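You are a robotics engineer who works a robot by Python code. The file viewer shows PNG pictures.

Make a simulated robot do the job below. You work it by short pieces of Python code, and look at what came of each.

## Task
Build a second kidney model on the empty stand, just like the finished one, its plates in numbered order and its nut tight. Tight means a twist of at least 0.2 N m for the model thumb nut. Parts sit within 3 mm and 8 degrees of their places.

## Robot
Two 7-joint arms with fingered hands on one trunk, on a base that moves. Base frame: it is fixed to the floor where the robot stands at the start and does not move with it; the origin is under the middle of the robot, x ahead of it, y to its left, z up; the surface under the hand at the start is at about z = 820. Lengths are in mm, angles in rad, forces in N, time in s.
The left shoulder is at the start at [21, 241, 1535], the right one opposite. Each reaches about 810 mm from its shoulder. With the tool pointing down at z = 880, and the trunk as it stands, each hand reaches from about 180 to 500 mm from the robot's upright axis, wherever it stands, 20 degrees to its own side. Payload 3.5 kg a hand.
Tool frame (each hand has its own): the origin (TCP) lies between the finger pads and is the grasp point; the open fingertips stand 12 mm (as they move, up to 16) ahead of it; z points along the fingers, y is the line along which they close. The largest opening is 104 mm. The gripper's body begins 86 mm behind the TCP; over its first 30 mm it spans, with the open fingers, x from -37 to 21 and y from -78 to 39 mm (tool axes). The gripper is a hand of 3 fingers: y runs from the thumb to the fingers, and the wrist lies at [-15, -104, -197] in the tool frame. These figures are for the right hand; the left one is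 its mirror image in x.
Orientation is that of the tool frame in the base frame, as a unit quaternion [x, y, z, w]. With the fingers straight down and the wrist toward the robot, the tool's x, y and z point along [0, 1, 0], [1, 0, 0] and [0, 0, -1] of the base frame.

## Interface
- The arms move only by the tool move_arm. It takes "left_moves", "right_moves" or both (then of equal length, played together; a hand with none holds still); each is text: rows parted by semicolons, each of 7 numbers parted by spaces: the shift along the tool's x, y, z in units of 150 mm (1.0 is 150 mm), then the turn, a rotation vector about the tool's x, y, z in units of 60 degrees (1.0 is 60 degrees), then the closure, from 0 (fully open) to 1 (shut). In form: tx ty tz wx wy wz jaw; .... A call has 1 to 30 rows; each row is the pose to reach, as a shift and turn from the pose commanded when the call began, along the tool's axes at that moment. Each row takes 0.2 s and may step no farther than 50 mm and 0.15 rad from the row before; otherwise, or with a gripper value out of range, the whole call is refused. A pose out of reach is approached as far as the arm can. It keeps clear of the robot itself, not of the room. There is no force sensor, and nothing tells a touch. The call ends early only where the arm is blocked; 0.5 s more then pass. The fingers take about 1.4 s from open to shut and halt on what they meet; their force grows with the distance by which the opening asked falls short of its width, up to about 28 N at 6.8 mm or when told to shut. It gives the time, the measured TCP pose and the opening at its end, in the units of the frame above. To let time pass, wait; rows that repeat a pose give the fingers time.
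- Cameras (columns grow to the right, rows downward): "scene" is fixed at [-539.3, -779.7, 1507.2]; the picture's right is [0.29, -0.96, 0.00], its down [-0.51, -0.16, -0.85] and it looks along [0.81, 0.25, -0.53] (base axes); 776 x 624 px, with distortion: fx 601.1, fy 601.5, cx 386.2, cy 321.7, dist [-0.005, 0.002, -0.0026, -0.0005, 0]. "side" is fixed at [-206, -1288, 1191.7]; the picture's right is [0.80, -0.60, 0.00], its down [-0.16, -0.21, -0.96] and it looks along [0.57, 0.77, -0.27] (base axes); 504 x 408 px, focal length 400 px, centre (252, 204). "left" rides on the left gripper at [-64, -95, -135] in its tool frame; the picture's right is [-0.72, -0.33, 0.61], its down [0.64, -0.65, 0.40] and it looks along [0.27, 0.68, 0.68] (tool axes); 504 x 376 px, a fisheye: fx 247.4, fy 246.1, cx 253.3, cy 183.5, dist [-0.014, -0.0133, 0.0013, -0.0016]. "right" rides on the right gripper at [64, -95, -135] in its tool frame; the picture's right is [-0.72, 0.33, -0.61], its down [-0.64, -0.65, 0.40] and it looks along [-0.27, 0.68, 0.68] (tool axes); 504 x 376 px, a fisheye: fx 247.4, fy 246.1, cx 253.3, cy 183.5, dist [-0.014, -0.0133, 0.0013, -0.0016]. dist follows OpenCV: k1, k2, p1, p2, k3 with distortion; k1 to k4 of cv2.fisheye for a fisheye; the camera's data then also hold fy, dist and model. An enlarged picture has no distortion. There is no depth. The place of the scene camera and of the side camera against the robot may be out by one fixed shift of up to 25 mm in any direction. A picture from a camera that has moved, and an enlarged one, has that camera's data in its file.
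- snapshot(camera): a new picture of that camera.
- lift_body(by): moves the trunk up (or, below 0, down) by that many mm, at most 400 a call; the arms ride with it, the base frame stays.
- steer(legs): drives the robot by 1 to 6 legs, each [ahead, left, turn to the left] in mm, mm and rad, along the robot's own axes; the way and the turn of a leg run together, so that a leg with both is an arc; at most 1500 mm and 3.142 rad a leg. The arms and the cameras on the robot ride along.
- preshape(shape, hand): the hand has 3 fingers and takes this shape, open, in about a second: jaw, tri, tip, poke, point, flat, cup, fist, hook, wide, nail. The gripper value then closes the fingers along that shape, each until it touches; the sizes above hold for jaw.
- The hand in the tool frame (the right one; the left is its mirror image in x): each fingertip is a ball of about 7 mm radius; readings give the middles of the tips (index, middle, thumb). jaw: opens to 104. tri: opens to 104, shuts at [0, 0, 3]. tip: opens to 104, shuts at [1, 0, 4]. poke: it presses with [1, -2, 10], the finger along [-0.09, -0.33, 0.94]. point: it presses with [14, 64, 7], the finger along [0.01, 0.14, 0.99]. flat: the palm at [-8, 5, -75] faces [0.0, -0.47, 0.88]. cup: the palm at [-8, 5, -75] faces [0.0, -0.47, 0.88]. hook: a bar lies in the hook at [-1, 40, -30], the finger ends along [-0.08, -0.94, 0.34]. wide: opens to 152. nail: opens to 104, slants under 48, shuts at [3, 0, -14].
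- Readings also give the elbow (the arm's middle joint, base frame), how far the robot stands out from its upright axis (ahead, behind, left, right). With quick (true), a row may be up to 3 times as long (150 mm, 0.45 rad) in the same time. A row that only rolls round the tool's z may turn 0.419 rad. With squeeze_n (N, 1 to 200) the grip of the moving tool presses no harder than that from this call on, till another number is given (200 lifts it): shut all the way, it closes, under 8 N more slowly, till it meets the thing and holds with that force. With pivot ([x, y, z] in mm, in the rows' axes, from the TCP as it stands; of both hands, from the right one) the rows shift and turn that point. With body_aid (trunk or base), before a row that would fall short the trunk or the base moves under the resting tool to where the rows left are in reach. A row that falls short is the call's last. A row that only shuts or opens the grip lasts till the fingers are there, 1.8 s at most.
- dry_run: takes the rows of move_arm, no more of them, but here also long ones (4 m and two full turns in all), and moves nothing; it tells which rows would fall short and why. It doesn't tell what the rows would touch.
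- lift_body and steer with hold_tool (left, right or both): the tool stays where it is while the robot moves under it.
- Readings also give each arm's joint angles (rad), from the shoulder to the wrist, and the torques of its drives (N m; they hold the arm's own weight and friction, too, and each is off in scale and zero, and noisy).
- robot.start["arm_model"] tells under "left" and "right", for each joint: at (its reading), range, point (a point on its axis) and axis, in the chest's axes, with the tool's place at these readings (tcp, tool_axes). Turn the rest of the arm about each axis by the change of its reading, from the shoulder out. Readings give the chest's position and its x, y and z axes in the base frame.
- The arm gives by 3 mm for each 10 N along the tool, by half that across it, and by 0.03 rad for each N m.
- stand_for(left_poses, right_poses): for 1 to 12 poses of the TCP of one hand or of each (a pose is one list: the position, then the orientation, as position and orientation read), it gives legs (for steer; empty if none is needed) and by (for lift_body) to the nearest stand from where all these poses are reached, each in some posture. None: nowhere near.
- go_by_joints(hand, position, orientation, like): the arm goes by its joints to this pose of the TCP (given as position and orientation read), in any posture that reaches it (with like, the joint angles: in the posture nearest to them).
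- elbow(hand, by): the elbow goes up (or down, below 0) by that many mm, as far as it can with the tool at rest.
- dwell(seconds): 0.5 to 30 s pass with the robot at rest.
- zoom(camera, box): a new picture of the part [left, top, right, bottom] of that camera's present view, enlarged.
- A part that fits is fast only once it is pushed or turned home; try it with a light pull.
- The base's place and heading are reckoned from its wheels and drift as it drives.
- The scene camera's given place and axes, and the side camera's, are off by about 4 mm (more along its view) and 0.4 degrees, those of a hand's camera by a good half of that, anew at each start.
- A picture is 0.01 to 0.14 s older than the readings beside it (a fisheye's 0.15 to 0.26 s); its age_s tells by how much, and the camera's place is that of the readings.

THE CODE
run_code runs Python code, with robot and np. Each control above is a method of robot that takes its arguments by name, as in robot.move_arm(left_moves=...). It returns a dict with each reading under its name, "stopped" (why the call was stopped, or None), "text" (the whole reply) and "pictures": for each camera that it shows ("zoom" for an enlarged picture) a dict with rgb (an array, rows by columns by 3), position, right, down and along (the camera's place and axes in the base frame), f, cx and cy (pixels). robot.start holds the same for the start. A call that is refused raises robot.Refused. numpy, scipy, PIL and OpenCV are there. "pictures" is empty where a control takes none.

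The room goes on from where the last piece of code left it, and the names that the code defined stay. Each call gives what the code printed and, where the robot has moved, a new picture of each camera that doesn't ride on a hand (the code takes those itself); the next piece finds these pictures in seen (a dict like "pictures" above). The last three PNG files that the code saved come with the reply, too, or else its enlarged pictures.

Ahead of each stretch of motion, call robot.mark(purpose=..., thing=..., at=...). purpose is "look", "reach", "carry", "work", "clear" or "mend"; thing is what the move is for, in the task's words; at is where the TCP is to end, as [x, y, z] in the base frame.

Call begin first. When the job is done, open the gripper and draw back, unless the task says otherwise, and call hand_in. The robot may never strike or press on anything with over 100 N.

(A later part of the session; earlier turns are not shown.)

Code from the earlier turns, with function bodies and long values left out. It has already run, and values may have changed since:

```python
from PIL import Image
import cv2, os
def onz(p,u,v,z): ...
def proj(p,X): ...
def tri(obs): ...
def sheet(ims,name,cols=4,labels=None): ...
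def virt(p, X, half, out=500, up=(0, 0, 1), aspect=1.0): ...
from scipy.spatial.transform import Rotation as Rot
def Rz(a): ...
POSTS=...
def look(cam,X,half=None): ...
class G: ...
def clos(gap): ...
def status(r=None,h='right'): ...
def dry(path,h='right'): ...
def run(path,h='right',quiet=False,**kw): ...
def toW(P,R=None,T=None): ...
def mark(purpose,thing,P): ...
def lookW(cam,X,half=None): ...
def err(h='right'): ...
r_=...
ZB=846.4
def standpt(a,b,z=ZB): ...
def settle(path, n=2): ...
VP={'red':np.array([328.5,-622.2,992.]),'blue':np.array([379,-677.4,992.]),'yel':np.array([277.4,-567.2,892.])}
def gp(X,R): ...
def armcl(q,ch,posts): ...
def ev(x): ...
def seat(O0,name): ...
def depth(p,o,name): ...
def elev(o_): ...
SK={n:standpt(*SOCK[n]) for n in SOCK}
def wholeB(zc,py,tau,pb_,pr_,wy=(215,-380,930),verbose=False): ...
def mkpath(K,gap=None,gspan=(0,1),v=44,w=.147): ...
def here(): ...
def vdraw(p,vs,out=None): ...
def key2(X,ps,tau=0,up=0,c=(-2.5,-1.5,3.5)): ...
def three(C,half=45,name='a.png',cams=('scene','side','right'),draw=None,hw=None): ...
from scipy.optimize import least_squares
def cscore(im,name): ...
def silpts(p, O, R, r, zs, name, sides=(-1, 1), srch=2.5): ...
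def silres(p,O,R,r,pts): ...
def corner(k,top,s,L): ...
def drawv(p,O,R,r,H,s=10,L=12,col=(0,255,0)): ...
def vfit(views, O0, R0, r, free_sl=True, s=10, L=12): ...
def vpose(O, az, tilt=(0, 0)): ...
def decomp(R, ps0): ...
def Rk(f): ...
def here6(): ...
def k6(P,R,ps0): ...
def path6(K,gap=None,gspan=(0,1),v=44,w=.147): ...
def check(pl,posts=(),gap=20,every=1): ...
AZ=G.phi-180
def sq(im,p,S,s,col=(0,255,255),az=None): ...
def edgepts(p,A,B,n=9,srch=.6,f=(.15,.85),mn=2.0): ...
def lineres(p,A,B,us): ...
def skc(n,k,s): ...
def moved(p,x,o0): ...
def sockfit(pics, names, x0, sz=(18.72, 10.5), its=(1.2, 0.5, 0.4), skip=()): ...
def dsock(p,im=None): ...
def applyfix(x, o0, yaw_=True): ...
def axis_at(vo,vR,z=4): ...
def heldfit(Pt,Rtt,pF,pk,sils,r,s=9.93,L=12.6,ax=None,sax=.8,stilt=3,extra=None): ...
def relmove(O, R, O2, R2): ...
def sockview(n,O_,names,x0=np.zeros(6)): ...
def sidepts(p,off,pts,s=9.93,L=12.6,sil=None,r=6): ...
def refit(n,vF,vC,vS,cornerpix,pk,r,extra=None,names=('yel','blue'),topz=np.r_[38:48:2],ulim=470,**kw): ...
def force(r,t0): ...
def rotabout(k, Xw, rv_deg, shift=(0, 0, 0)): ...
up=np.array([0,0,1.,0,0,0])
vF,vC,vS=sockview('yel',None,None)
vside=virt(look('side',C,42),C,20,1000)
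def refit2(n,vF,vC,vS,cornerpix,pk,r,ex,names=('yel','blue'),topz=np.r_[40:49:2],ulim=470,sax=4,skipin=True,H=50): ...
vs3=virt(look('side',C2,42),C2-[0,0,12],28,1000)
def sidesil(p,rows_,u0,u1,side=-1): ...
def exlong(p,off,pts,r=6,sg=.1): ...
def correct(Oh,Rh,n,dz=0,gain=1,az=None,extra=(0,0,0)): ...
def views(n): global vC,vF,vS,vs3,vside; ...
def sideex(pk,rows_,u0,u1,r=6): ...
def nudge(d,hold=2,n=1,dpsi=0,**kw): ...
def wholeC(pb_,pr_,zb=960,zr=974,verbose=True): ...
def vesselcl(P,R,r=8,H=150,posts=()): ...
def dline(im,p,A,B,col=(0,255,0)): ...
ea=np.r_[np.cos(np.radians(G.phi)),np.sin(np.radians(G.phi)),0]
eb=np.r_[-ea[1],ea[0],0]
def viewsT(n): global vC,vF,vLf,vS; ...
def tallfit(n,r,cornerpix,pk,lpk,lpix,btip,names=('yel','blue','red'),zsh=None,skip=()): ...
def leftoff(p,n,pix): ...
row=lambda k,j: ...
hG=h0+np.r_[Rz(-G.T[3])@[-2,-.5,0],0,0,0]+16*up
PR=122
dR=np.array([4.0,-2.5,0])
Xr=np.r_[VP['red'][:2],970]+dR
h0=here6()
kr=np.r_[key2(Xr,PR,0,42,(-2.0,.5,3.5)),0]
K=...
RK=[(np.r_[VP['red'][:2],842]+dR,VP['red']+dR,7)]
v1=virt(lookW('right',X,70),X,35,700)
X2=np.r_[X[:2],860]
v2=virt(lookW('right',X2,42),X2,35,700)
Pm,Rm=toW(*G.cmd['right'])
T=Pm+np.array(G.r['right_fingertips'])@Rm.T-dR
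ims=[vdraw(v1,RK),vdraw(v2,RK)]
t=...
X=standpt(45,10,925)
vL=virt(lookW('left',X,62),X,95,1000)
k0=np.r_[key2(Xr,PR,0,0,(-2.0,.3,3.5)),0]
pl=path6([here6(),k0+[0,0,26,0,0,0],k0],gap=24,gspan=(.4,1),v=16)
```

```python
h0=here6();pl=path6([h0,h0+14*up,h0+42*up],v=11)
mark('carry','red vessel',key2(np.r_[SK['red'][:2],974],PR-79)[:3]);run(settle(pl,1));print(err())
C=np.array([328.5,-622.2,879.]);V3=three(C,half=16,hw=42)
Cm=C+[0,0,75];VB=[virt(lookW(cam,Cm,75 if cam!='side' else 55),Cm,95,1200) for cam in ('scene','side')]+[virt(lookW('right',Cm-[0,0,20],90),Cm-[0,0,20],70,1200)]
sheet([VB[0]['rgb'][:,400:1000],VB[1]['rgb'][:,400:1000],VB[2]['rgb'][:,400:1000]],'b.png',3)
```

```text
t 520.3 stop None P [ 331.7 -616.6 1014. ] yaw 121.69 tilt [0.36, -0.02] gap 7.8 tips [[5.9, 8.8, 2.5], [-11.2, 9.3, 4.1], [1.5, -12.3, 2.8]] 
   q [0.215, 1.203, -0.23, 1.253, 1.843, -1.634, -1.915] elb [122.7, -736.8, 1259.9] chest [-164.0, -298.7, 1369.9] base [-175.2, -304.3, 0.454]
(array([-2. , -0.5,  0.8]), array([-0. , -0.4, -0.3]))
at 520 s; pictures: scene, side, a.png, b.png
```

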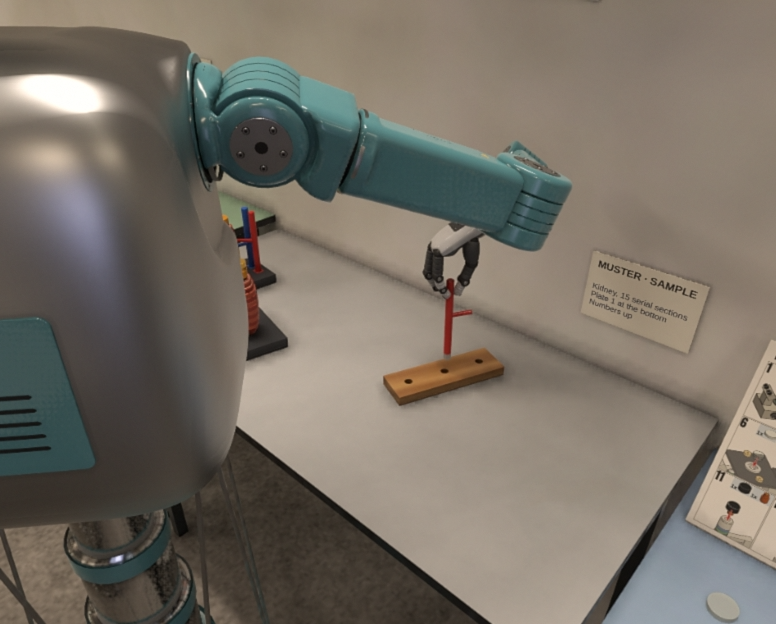

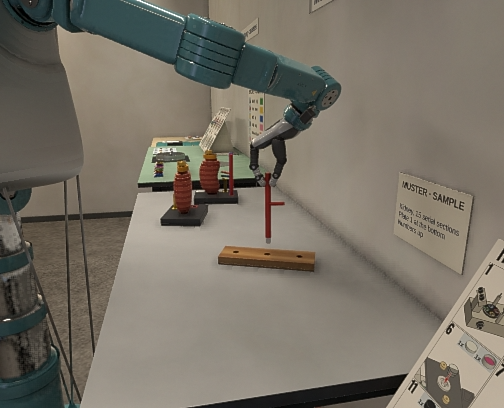

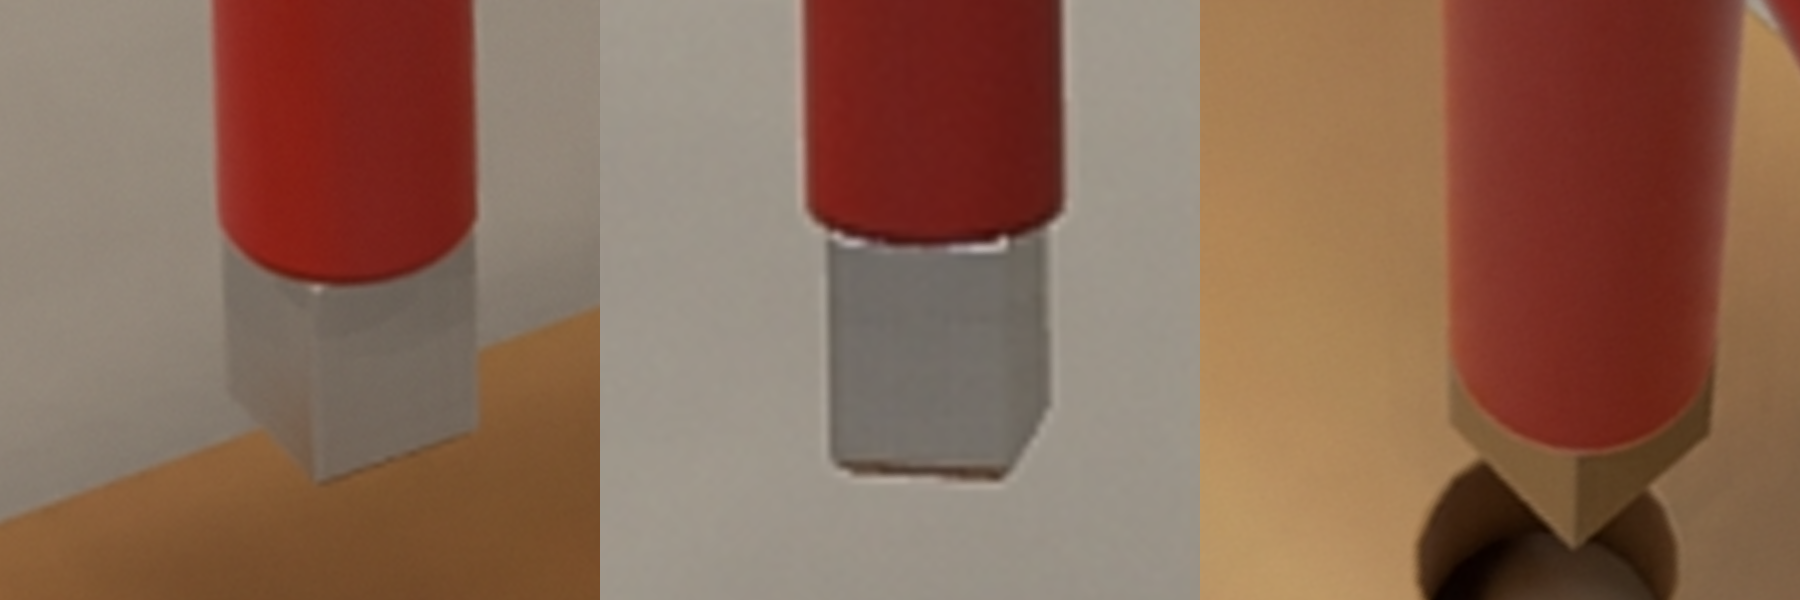

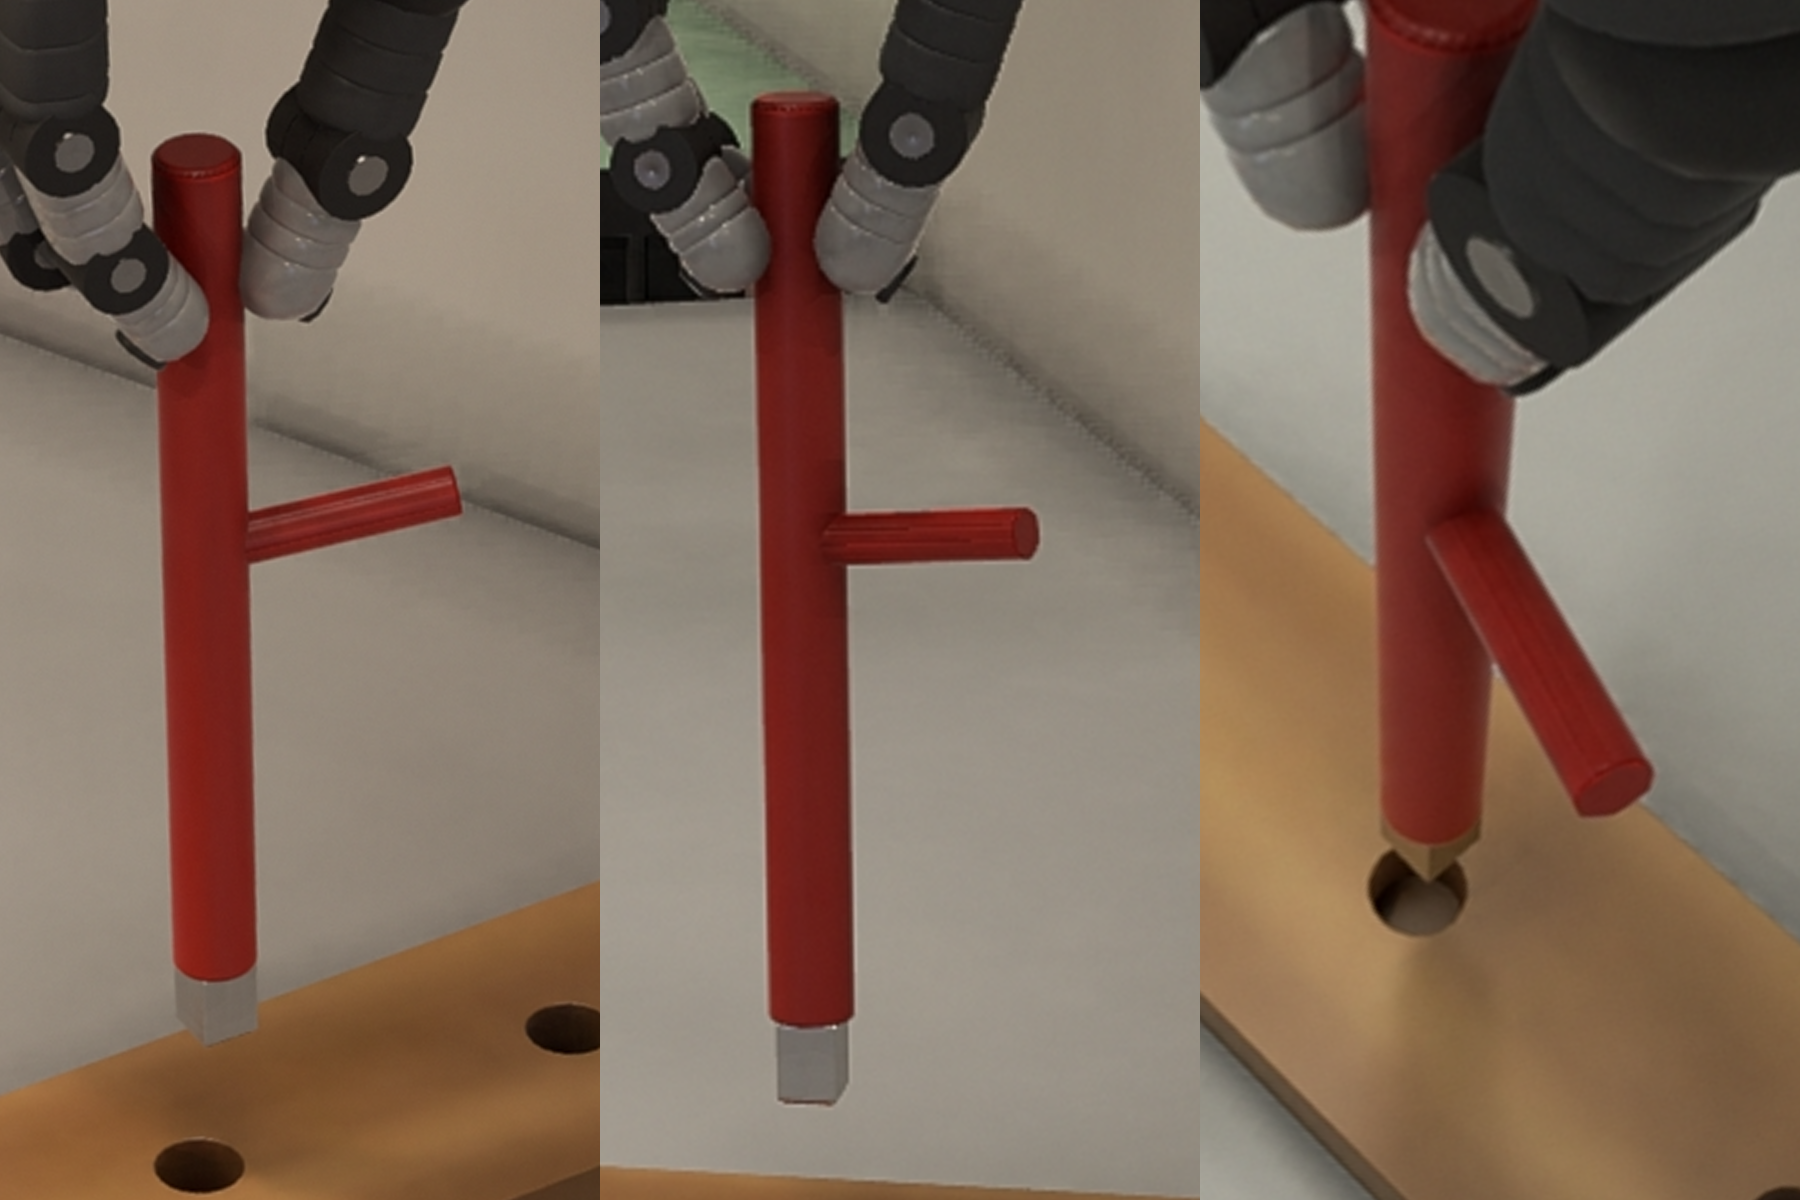

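```python
O0=np.array([329.5,-624.,884.]);R0=Rz(np.radians(-50))
PK=[[(0,229,392),(0,319,486),(0,478,427)],[(0,230,457),(0,408,467),(0,451,402)],[(0,250,421),(0,374,550),(0,511,435)]]
Rg=Rot.from_rotvec(np.radians([-1,0,0])).as_matrix()
SP=[silpts(VB[0],O0,Rg,7,np.r_[4:70:4,95:108:4,140:148:3],'red'),silpts(VB[1],O0,Rg,7,np.r_[4:70:4,92:114:4],'red'),silpts(VB[2],O0+[4,-3,0],Rg,7,np.r_[4:40:4],'red',srch=3)+[s_ for s_ in silpts(VB[2],O0+[4,-3,0],Rg,7,np.r_[44:108:4],'red',srch=3) if s_[1][0]<600]]
print([len(s_) for s_ in SP])
Ov,Rv,offs,slr=vfit([(V3[i],PK[i],VB[i],SP[i]) for i in range(3)],O0,R0,6.8,free_sl=False,s=9.93,L=12.6)
sheet([drawv(V3[i],Ov+offs[i],Rv,7,150,9.93,12.6) for i in range(3)],'a.png',3)
Pm,Rm=toW(*G.cmd['right']);vo=Rm.T@(Ov-Pm);print(vo,axis_at(vo,Rm.T@Rv))
d=vo-G.ct;ZSH=132.2;G.vo=G.ct+d*(ZSH-G.ct[2])/d[2];G.vR=Rm.T@Rv;G.ax0=axis_at(G.vo,G.vR);print(G.vo,G.ax0)
Bt,e_=tri([(VB[0],400+457,489),(VB[1],400+426,533)]);Ow,e2_=tri([(VB[0],400+215,960),(VB[1],400+211,1013)]);Tw,_=tri([(VB[0],400+196,154),(VB[1],400+195,101)]);print(Bt,Ow,Tw,e_,e2_,(Tw-Ow))
G.br=Rv.T@(Bt-Ow);print('branch in the vessel frame',G.br,np.degrees(np.arctan2(G.br[1],G.br[0])),'-> seated azimuth',AZ+np.degrees(np.arctan2(G.br[1],G.br[0])))
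kS=k6(*vpose(np.r_[SK['red'][:2],ZB+13.4+7]+5*ea-2*eb+[.7,-2.5,0],AZ),44);h0=here6();print(kS,h0)
K=[h0,np.r_[362,-560,1022,112,0,0],np.r_[420,-390,1024,82,0,0],np.r_[432,-225,1014,54,0,0],kS+[20,-6,7,1,0,0],kS]
pl=path6(K,v=34);POSTS['blueSb']=(346.5,-182.5,921,5);nb=[POSTS['blueS'],POSTS['blueSb']];check(pl,nb);print([vesselcl(p[0],p[1],7,posts=nb) for p in pl])
```

```text
[48, 46, 32]
O [ 332.7 -625.8  882.3] tilt [-0.16, 1.23] az -50.4 s,L,r [9.93, 12.6, 6.64] sd [0.06, 0.39, 0.97] [0.04, 0.05, 0.62] rms 1.55 [-0.2, 1.8, -0.5, 0.1, 6.1, 0.2, 0.0, -0.0, 0.0]
[ -1.6  -0.7 133.2] [-2.7  1.9  4. ]
[ -1.4  -1.  132.2] [-2.4  1.5  4. ]
[ 341.9 -660.9  970.9] [ 328.6 -624.7  885.1] [ 327.9 -621.7 1034.1] [0.1, 0.1] [0.2, 0.2] [ -0.6   3.1 149. ]
branch in the vessel frame [ 37.9 -13.8  84.9] -19.928831896066566 -> seated azimuth -149.0487862909228
[ 382.2 -154.   996.7   43.3   -0.5   -1.1] [ 333.7 -616.1 1013.2  122.     0.     0. ]
[ 347. -592. 1018.] psi 118 err 0 lim 0.37 arm [ 84. 220.] hand 84 [0.32, 1.14, -0.26, 1.24, 1.8, -1.64, -1.8]
[ 359. -567. 1022.] psi 113 err 0 lim 0.41 arm [ 87. 217.] hand 87 [0.37, 1.1, -0.27, 1.26, 1.76, -1.6, -1.68]
[ 370. -541. 1022.] psi 109 err 0 lim 0.45 arm [ 93. 213.] hand 93 [0.41, 1.06, -0.29, 1.28, 1.73, -1.56, -1.57]
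[ 381. -515. 1023.] psi 104 err 0 lim 0.50 arm [ 99. 208.] hand 99 [0.46, 1.01, -0.3, 1.3, 1.68, -1.51, -1.45]
[ 392. -489. 1023.] psi 99 err 0 lim 0.54 arm [106. 204.] hand 106 [0.5, 0.97, -0.32, 1.31, 1.63, -1.46, -1.34]
[ 402. -463. 1024.] psi 95 err 0 lim 0.59 arm [114. 199.] hand 114 [0.54, 0.92, -0.35, 1.32, 1.57, -1.41, -1.22]
[ 411. -436. 1024.] psi 90 err 0 lim 0.64 arm [124. 194.] hand 124 [0.57, 0.88, -0.37, 1.34, 1.5, -1.36, -1.1]
[ 417. -409. 1024.] psi 85 err 0 lim 0.69 arm [137. 189.] hand 137 [0.6, 0.83, -0.4, 1.36, 1.43, -1.31, -0.97]
[ 421. -382. 1024.] psi 81 err 0 lim 0.74 arm [152. 184.] hand 152 [0.62, 0.79, -0.42, 1.38, 1.35, -1.27, -0.84]
[ 424. -354. 1023.] psi 76 err 0 lim 0.78 arm [169. 178.] hand 145 [0.64, 0.74, -0.46, 1.4, 1.26, -1.22, -0.69]
[ 427. -326. 1022.] psi 71 err 0 lim 0.82 arm [186. 171.] hand 128 [0.66, 0.68, -0.49, 1.41, 1.16, -1.19, -0.55]
[ 429. -297. 1020.] psi 66 err 0 lim 0.84 arm [204. 163.] hand 112 [0.69, 0.62, -0.52, 1.41, 1.05, -1.16, -0.41]
[ 431. -269. 1018.] psi 61 err 0 lim 0.86 arm [218. 155.] hand 100 [0.72, 0.55, -0.56, 1.4, 0.93, -1.15, -0.27]
[ 432. -242. 1016.] psi 57 err 0 lim 0.87 arm [198. 145.] hand 92 [0.74, 0.48, -0.59, 1.37, 0.82, -1.14, -0.14]
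[ 431. -215. 1013.] psi 52 err 0 lim 0.81 arm [180. 135.] hand 79 [0.77, 0.41, -0.61, 1.33, 0.71, -1.13, -0.02]
[ 422. -185. 1010.] psi 48 err 0 lim 0.74 arm [162. 123.] hand 63 [0.77, 0.34, -0.64, 1.33, 0.58, -1.13, 0.12]
[ 406. -163. 1005.] psi 45 err 0 lim 0.68 arm [148. 112.] hand 40 [0.75, 0.28, -0.67, 1.35, 0.46, -1.15, 0.25]
[ 382. -154.  997.] psi 43 err 0 lim 0.66 arm [138. 104.] hand 18 [0.7, 0.26, -0.69, 1.42, 0.38, -1.17, 0.33]
every row is in reach
right fingertips at the last pose, as now bent (base frame): [[386.0, -145.0, 995.0], [398.0, -157.0, 994.0], [374.0, -163.0, 995.0]]
[(347, 369), (324, 347), (300, 324), (278, 301), (255, 279), (234, 256), (212, 234), (191, 211), (170, 188), (149, 164), (129, 142), (112, 120), (97, 101), (87, 81), (79, 63), (69, 41), (46, 23), (21, 3)]
at 520 s; pictures: scene, side, a.png
```

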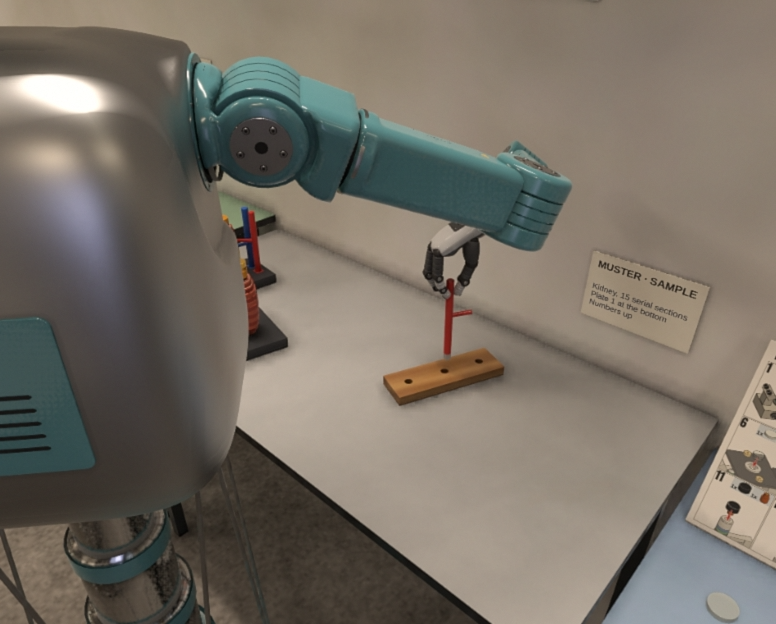

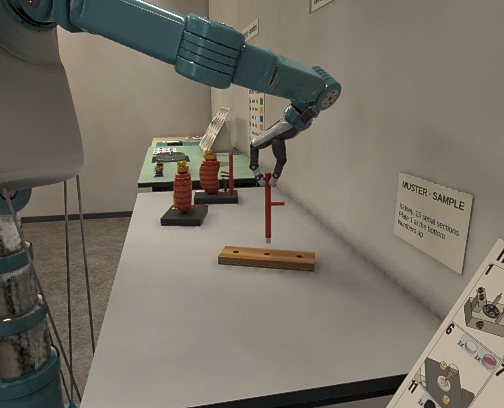

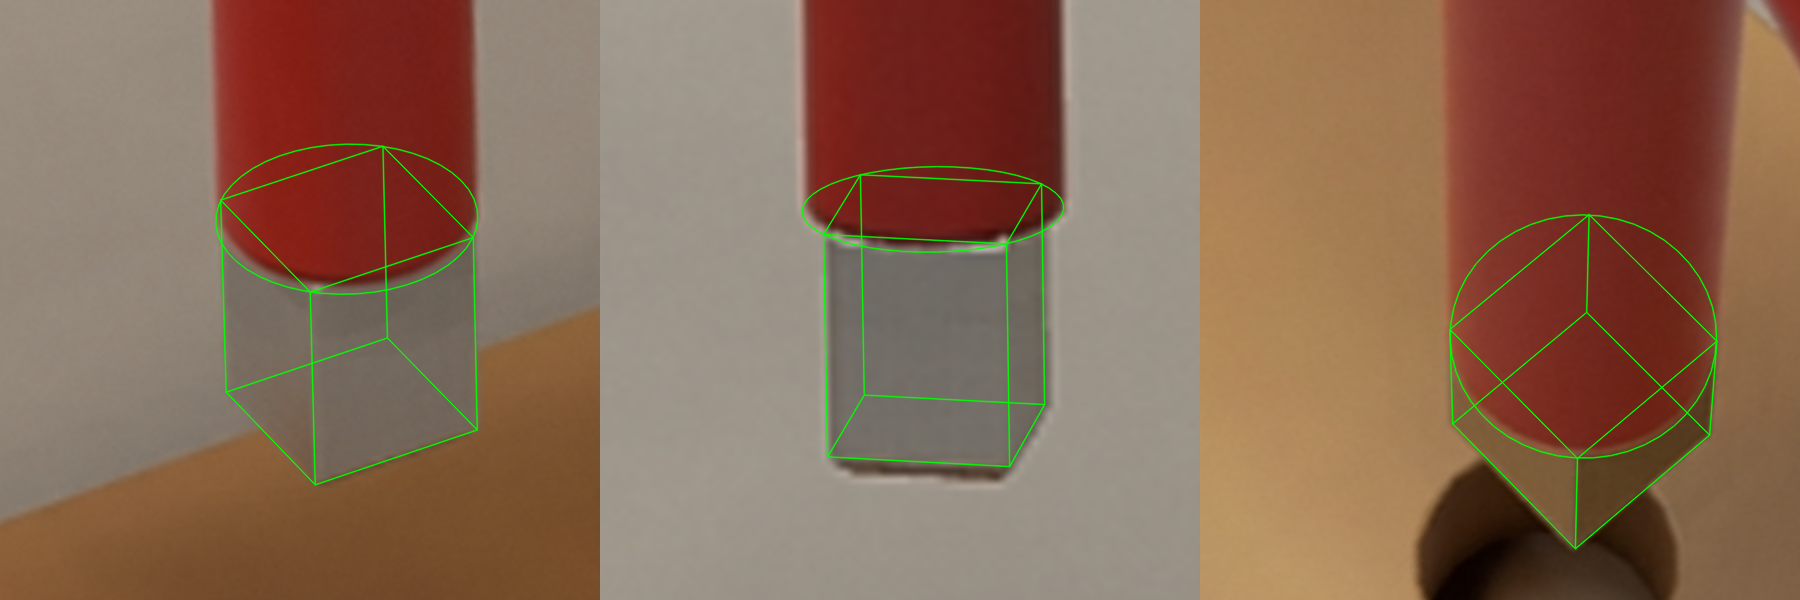

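```python
kS=k6(*vpose(np.r_[SK['red'][:2],ZB+13.4+7]+7*ea-2*eb+[.7,-2.5,0],AZ),44)
K=[h0,np.r_[362,-560,1022,112,0,0],np.r_[420,-390,1024,82,0,0],np.r_[432,-225,1014,54,0,0],kS+[20,-6,7,1,0,0],kS]
pl=path6(K,v=32);t=dry(pl);assert t.startswith('every')
run(settle(pl,2),quiet=True);status();print(err());tq0=np.array(G.r['right_joint torques'])
def viewsR():
    global vF,vC,vS,vside,vs3
    C=np.r_[SK['red'][:2],ZB+7];vF=virt(lookW('right',C,42),C,20,1000);C2=C+[0,0,55];vC=virt(lookW('right',C2,90),C2,60,1000)
    C3=standpt(74,8);vS=virt(lookW('right',C3,60),C3,50,1000);p=look('side',C+[0,0,30],42);vside=virt(p,C,20,1000);vs3=virt(p,C+[0,0,70],80,1000)
    sheet([vF['rgb'],vside['rgb']],'d.png',2)
viewsR();sheet([vC['rgb'],vs3['rgb']],'e.png',2)
```

```text
t 525.0 stop None P [ 383.7 -153.1  997.9] yaw 42.72 tilt [1.57, 0.44] gap 6.7 tips [[6.0, 9.0, 5.5], [-11.2, 9.3, 4.1], [-0.3, -10.6, 2.6]] 
   q [0.712, 0.271, -0.703, 1.419, 0.382, -1.169, 0.353] elb [171.4, -474.7, 1152.9] chest [-164.0, -298.8, 1369.8] base [-175.2, -304.3, 0.454]
(array([ 0.3, -0.7,  1.2]), array([ 0. , -0.4, -0.6]))
at 525 s; pictures: scene, side, d.png, e.png
```

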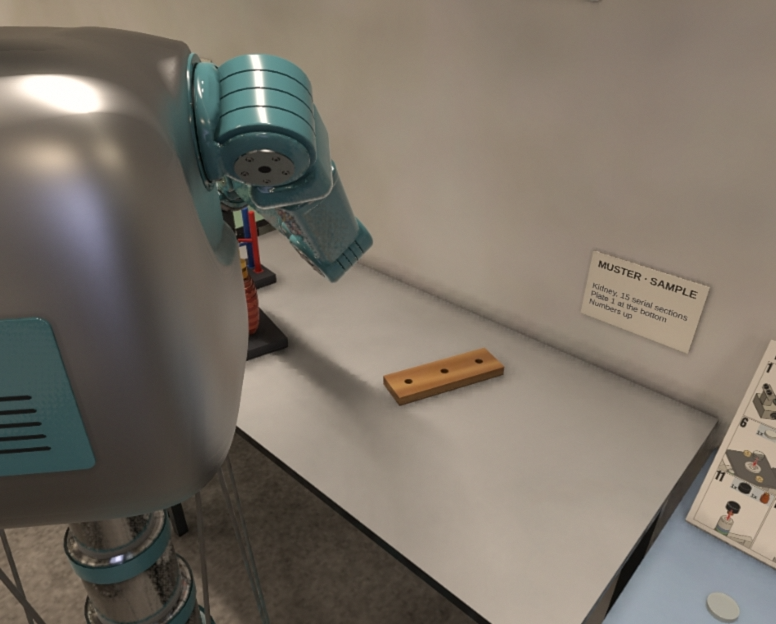

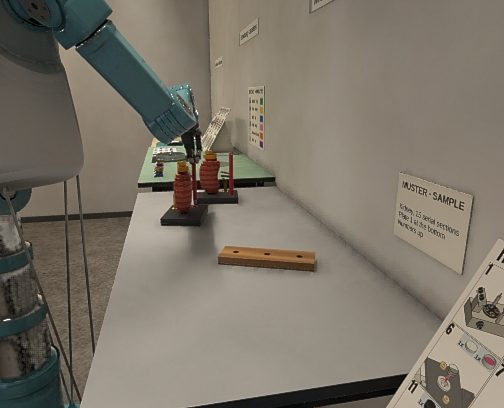

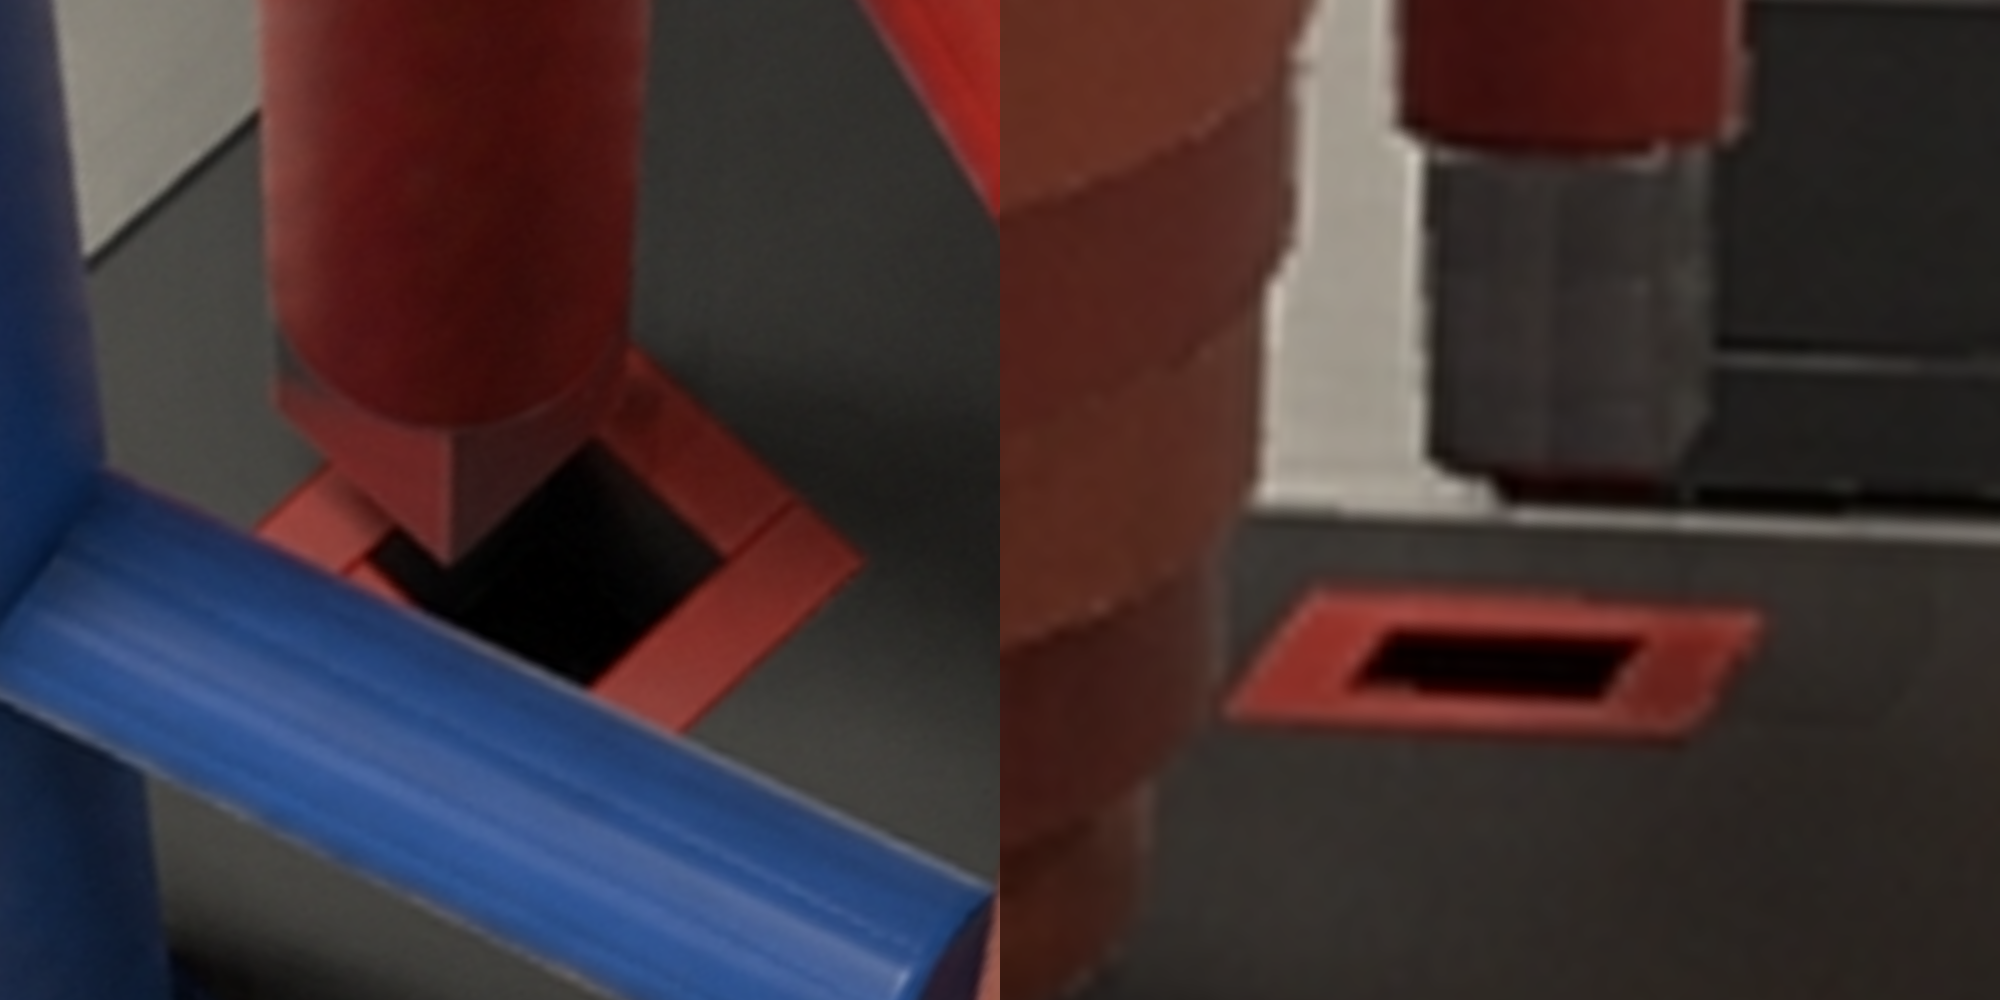

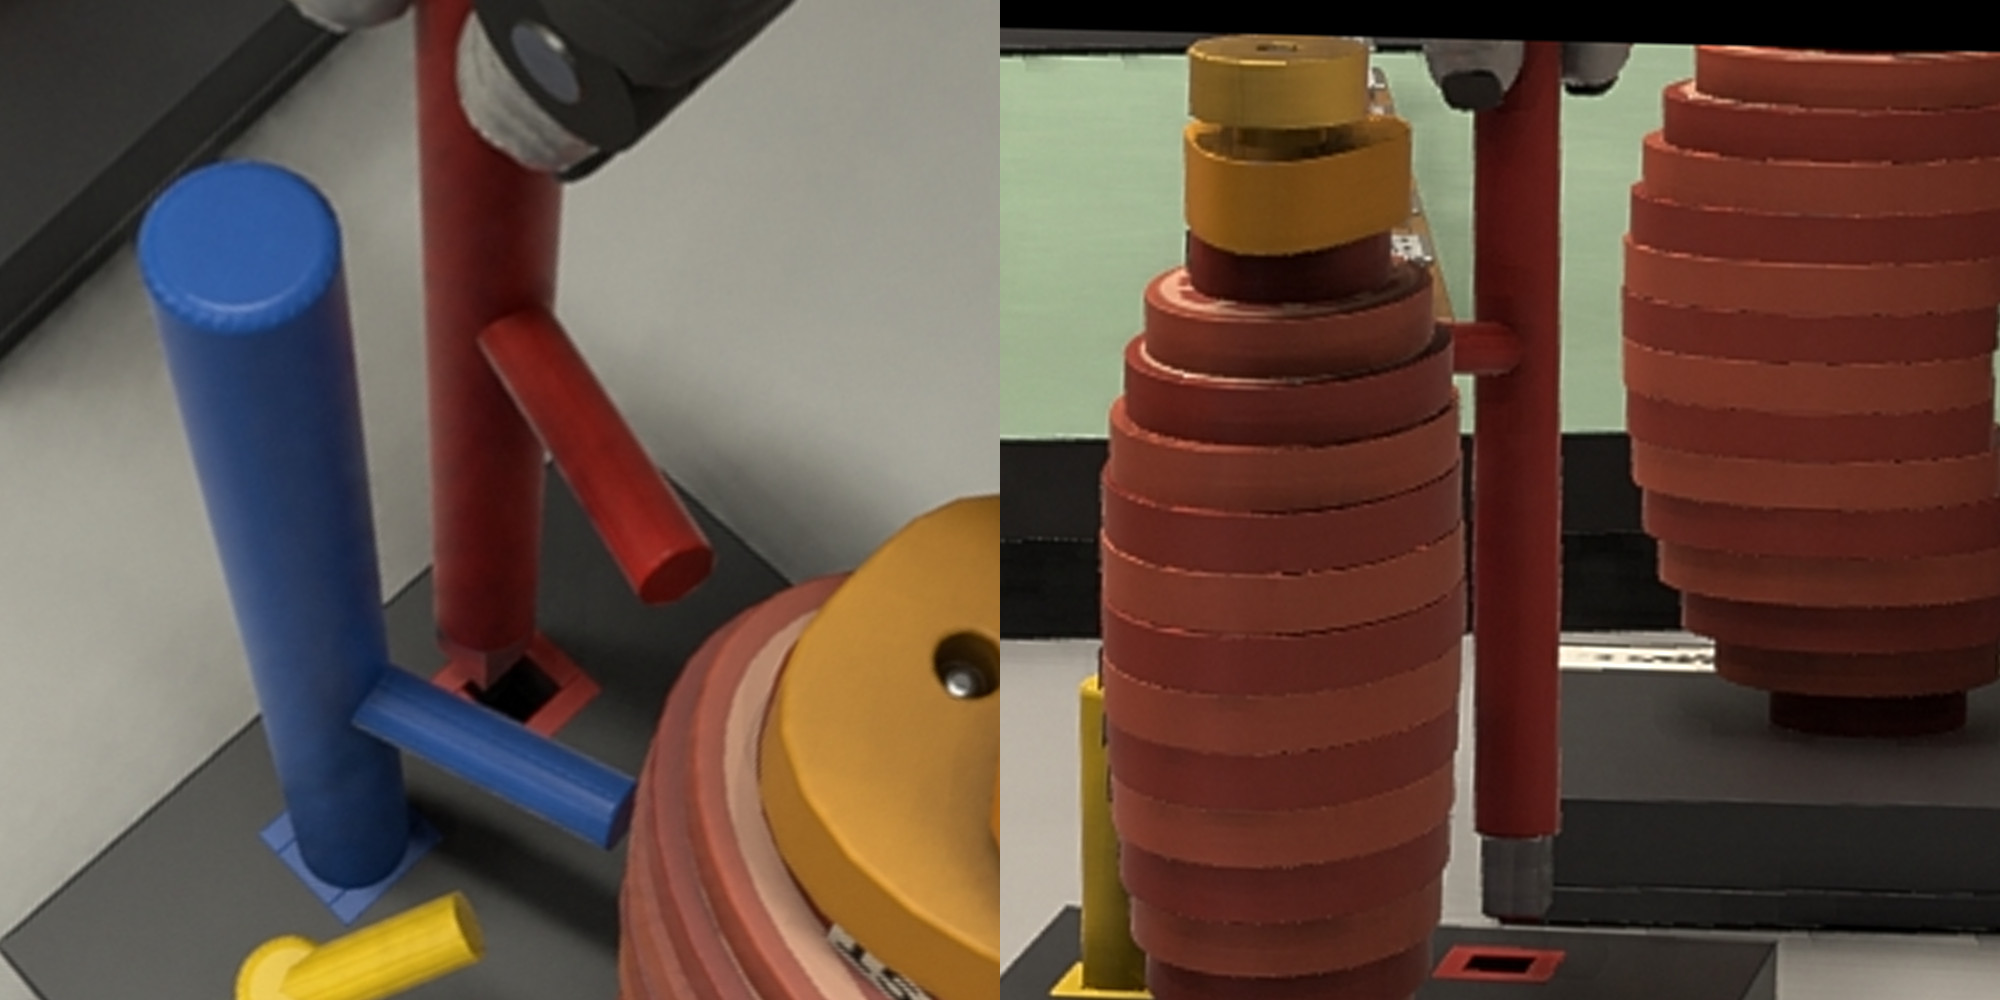

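```python
sc_=np.array([proj(vside,skc('red',k,18.72)) for k in range(4)]);obs=np.array([(224,712),(686,741),(767,617),(314,590)])
soffR=np.mean([o-sc_[np.linalg.norm(sc_-o,axis=1).argmin()] for o in obs],0);print(soffR)
def redfit(cornerpix,pk,spk):
    o0=np.array(vF['position']);S1=onz(vF,*cornerpix,ZB);k_=np.argmin([np.linalg.norm(skc('red',k,18.72)-S1) for k in range(4)]);x=np.r_[skc('red',k_,18.72)-S1,0,0,0]
    for sr in (.8,.4,.3):
        q=moved(vF,x,o0);E=[(s,k,edgepts(q,skc('red',k,s),skc('red',k+1,s),11,sr,f=(.08,.92),mn=4)) for s in (18.65,10.55) for k in range(4)]
        f=lambda x:np.r_[np.concatenate([lineres(moved(vF,x,o0),skc('red',k,s),skc('red',k+1,s),us) for s,k,us in E if len(us)>1])/.06,(x[2]+.3)/.5,(x[3:6]-np.radians([0,-.3,-.1]))/[.001,.001,.01]]
        x=least_squares(f,x,loss='cauchy').x
    vF2,vC2=[moved(p,x,o0) for p in (vF,vC)];Pw,Rw=toW(*G.cmd['right']);Rtt=Rot.from_rotvec(x[3:6]).as_matrix()@Rw;Pt=o0+x[:3]-Rtt@G.ct;G.dP=Pt-Pw;print('cam',x[:3].round(2),np.degrees(x[3:]).round(2),'tool vs command',G.dP)
    e1=sidepts(vside,soffR,spk);ex=lambda O,R:e1(O,R)+[((Rtt.T@(O-Pt))[2]-ZSH)/1.5]
    Oh,Rh=heldfit(Pt,Rtt,vF2,pk,[],7,extra=ex,sax=.7,stilt=4,ax=G.ax0);G.vo=Rtt.T@(Oh-Pt);G.vR=Rtt.T@Rh
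    d=Oh-Rh[:,2]*13.4-SK['red'];print('tip - socket',d.round(2).tolist(),'in socket axes',(Rz(-np.radians(G.phi))@d).round(2).tolist(),'vo',G.vo)
    vs2=dict(vside,cx=vside['cx']+soffR[0],cy=vside['cy']+soffR[1]);sheet([dsock(p,drawv(p,Oh,Rh,7,150,9.93,12.6)) for p in (vF2,vs2)],'e.png',2);return Oh,Rh
Oh,Rh=redfit((866,564),[(0,275,401),(0,451,570)],[(1,422,152,(.2,.4)),(0,428,460,(.2,.4)),(0,668,468,(.3,.4)),(0,712,410,(.3,.5))])
```

```text
[-2.3 -4.2]
cam [-2.4  5.  -0.1] [ 0.  -0.3 -1.6] tool vs command [-1.3  1.7  0.5]
O [392.24, -162.01, 866.78] tip [392.09, -161.92, 853.18] tilt [0.64, -0.39] az -125.8 dr 0.00 sd [0.5, 0.14, 0.33] [0.29, 0.36, 4.02] rms 3.24 axis [-2.5, 1.6, 4.0]
tip - socket [3.89, 4.28, 6.98] in socket axes [5.77, -0.32, 6.98] vo [  0.6  -2.  132.7]
at 525 s; pictures: e.png
```

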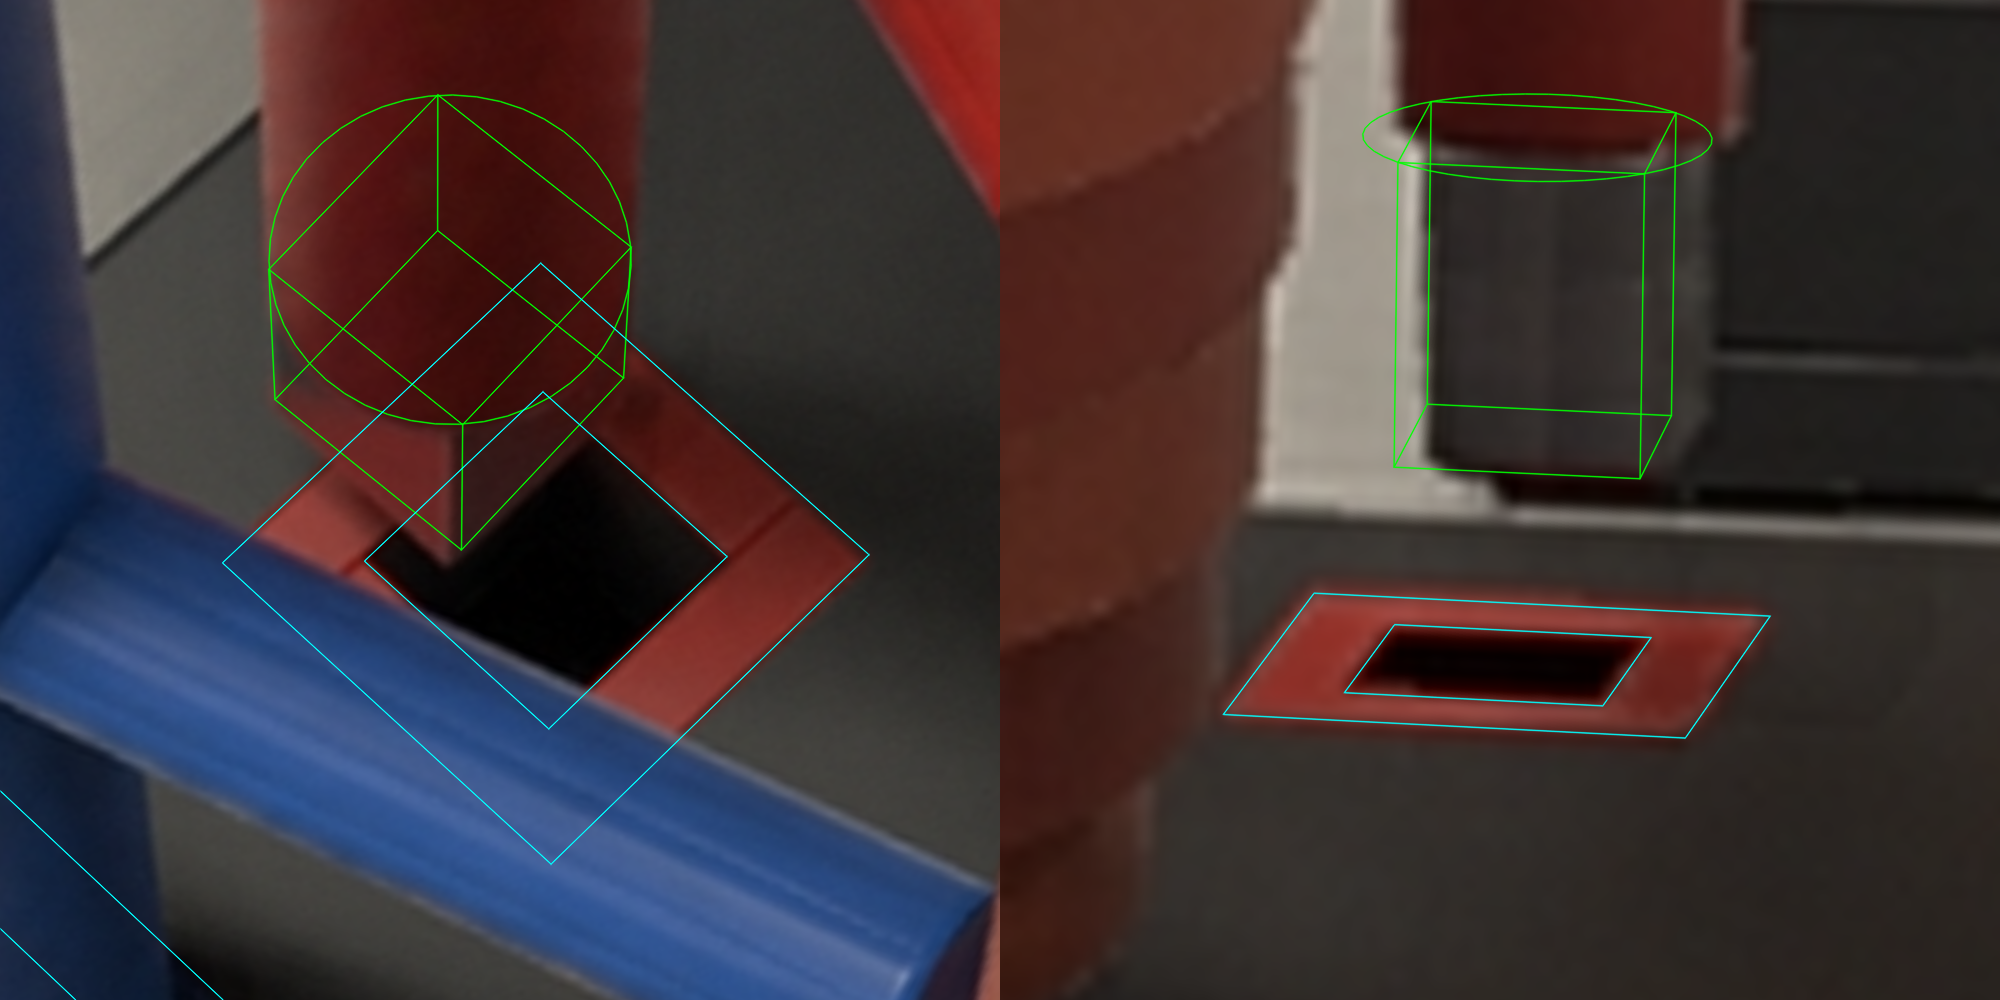

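```python
viewsR();r_=robot.snapshot(camera='right');print(r_['time_s'],r_['right_fingertips'],r_['pictures']['right'].get('age_s'),robot.snapshot(camera='side')['pictures']['side'].get('age_s'));print(vF['position'])
```

```text
Traceback (most recent call last):
  File "code276", line 1, in <module>
    viewsR();r_=robot.snapshot(camera='right');print(r_['time_s'],r_['right_fingertips'],r_['pictures']['right'].get('age_s'),robot.snapshot(camera='side')['pictures']['side'].get('age_s'));print(vF['position'])
                                                     ~~^^^^^^^^^^
KeyError: 'time_s'
at 525 s; pictures: d.png
```

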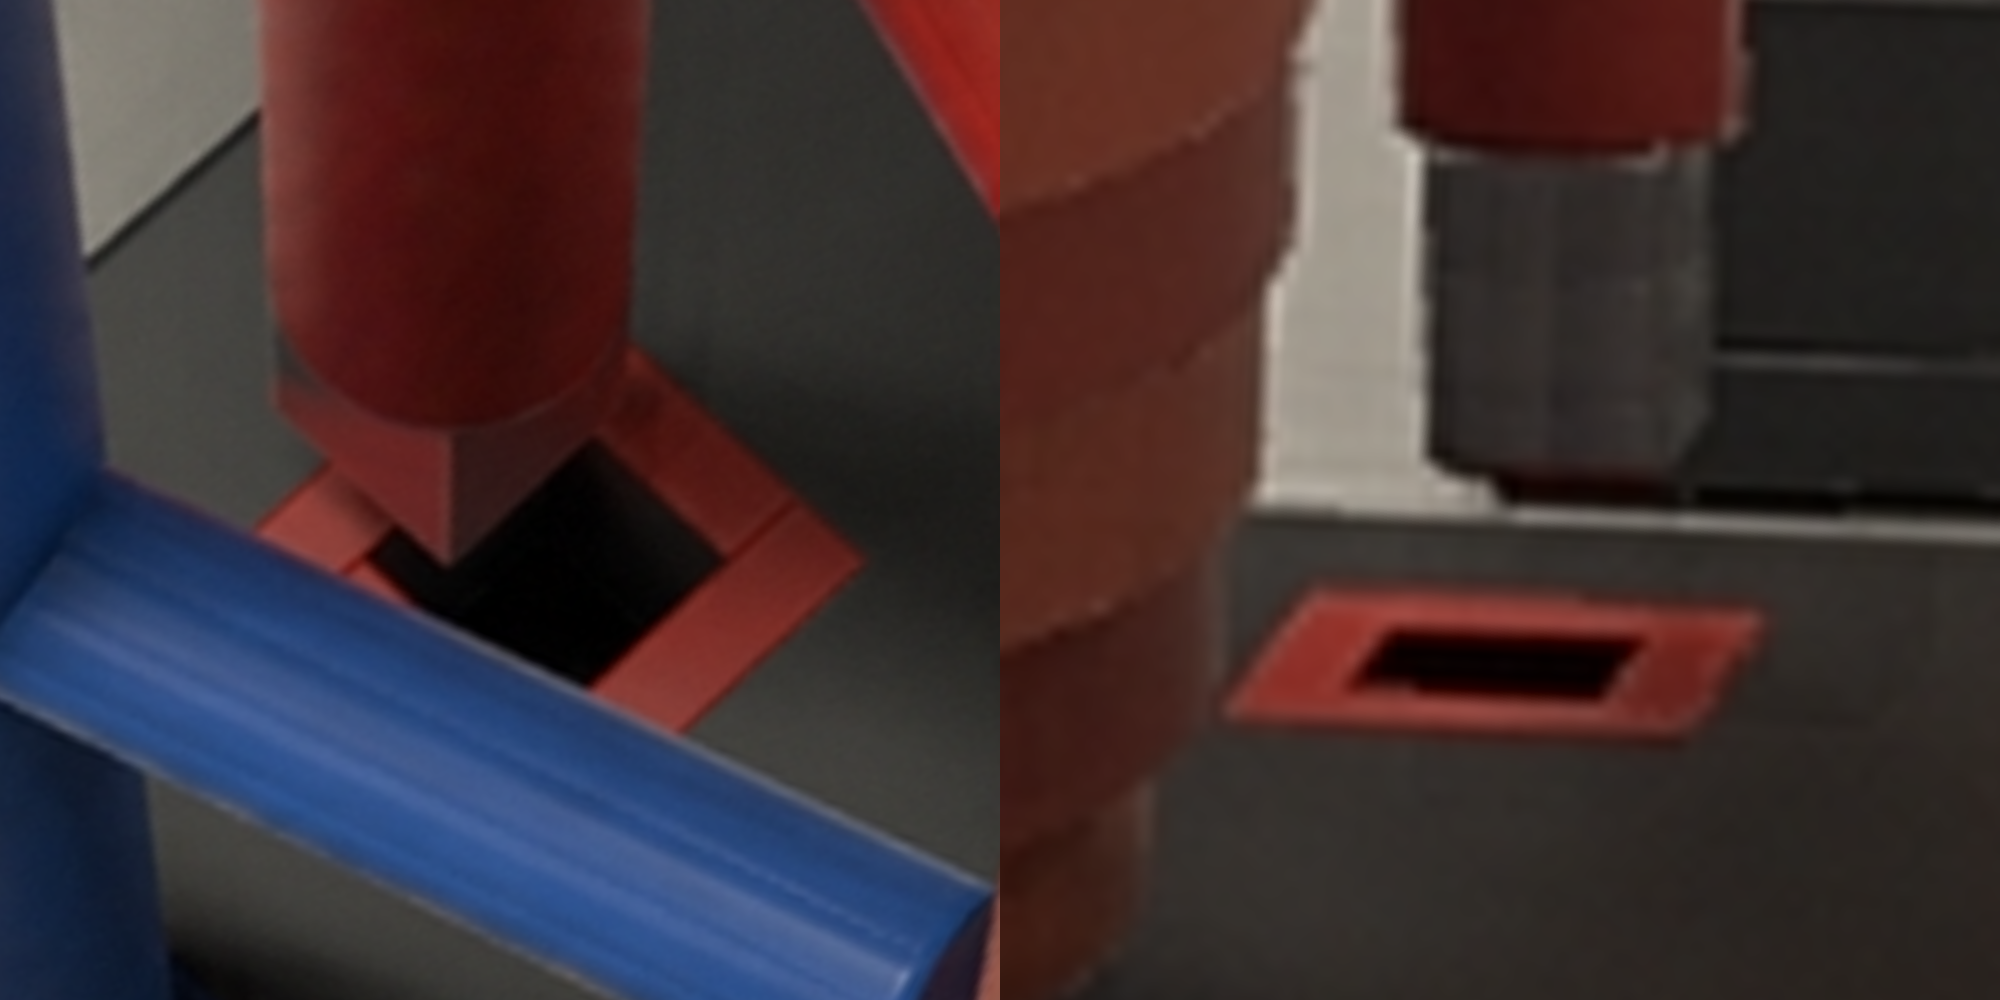

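```python
h0=here6();d=np.r_[Rz(-G.T[3])@(-6.5*ea+1.1*eb),0,0,0]
ks=[h0+d*.3-1*up,h0+d*.65-2.2*up,h0+d*.9-3.4*up,h0+d-4.2*up]+[h0+d-4.2*up]*3
mark('work','red vessel',(h0+d-21*up)[:3]);run([row(k,G.jaw['right']) for k in ks],quiet=True);status();print(err(),force(G.r,tq0));viewsR()
```

```text
t 526.5 stop None P [ 379.4 -158.   993. ] yaw 42.73 tilt [1.63, 0.29] gap 6.6 tips [[6.0, 9.0, 5.5], [-11.2, 9.3, 4.1], [-0.3, -10.6, 2.6]] 
   q [0.689, 0.284, -0.703, 1.449, 0.375, -1.171, 0.361] elb [165.5, -482.2, 1146.8] chest [-164.0, -298.7, 1369.8] base [-175.2, -304.3, 0.454]
(array([ 0.8, -1.1,  0.5]), array([-0.1, -0.5, -0.6])) [ 0.1  1.6 -0.9]
at 527 s; pictures: scene, side, d.png
```

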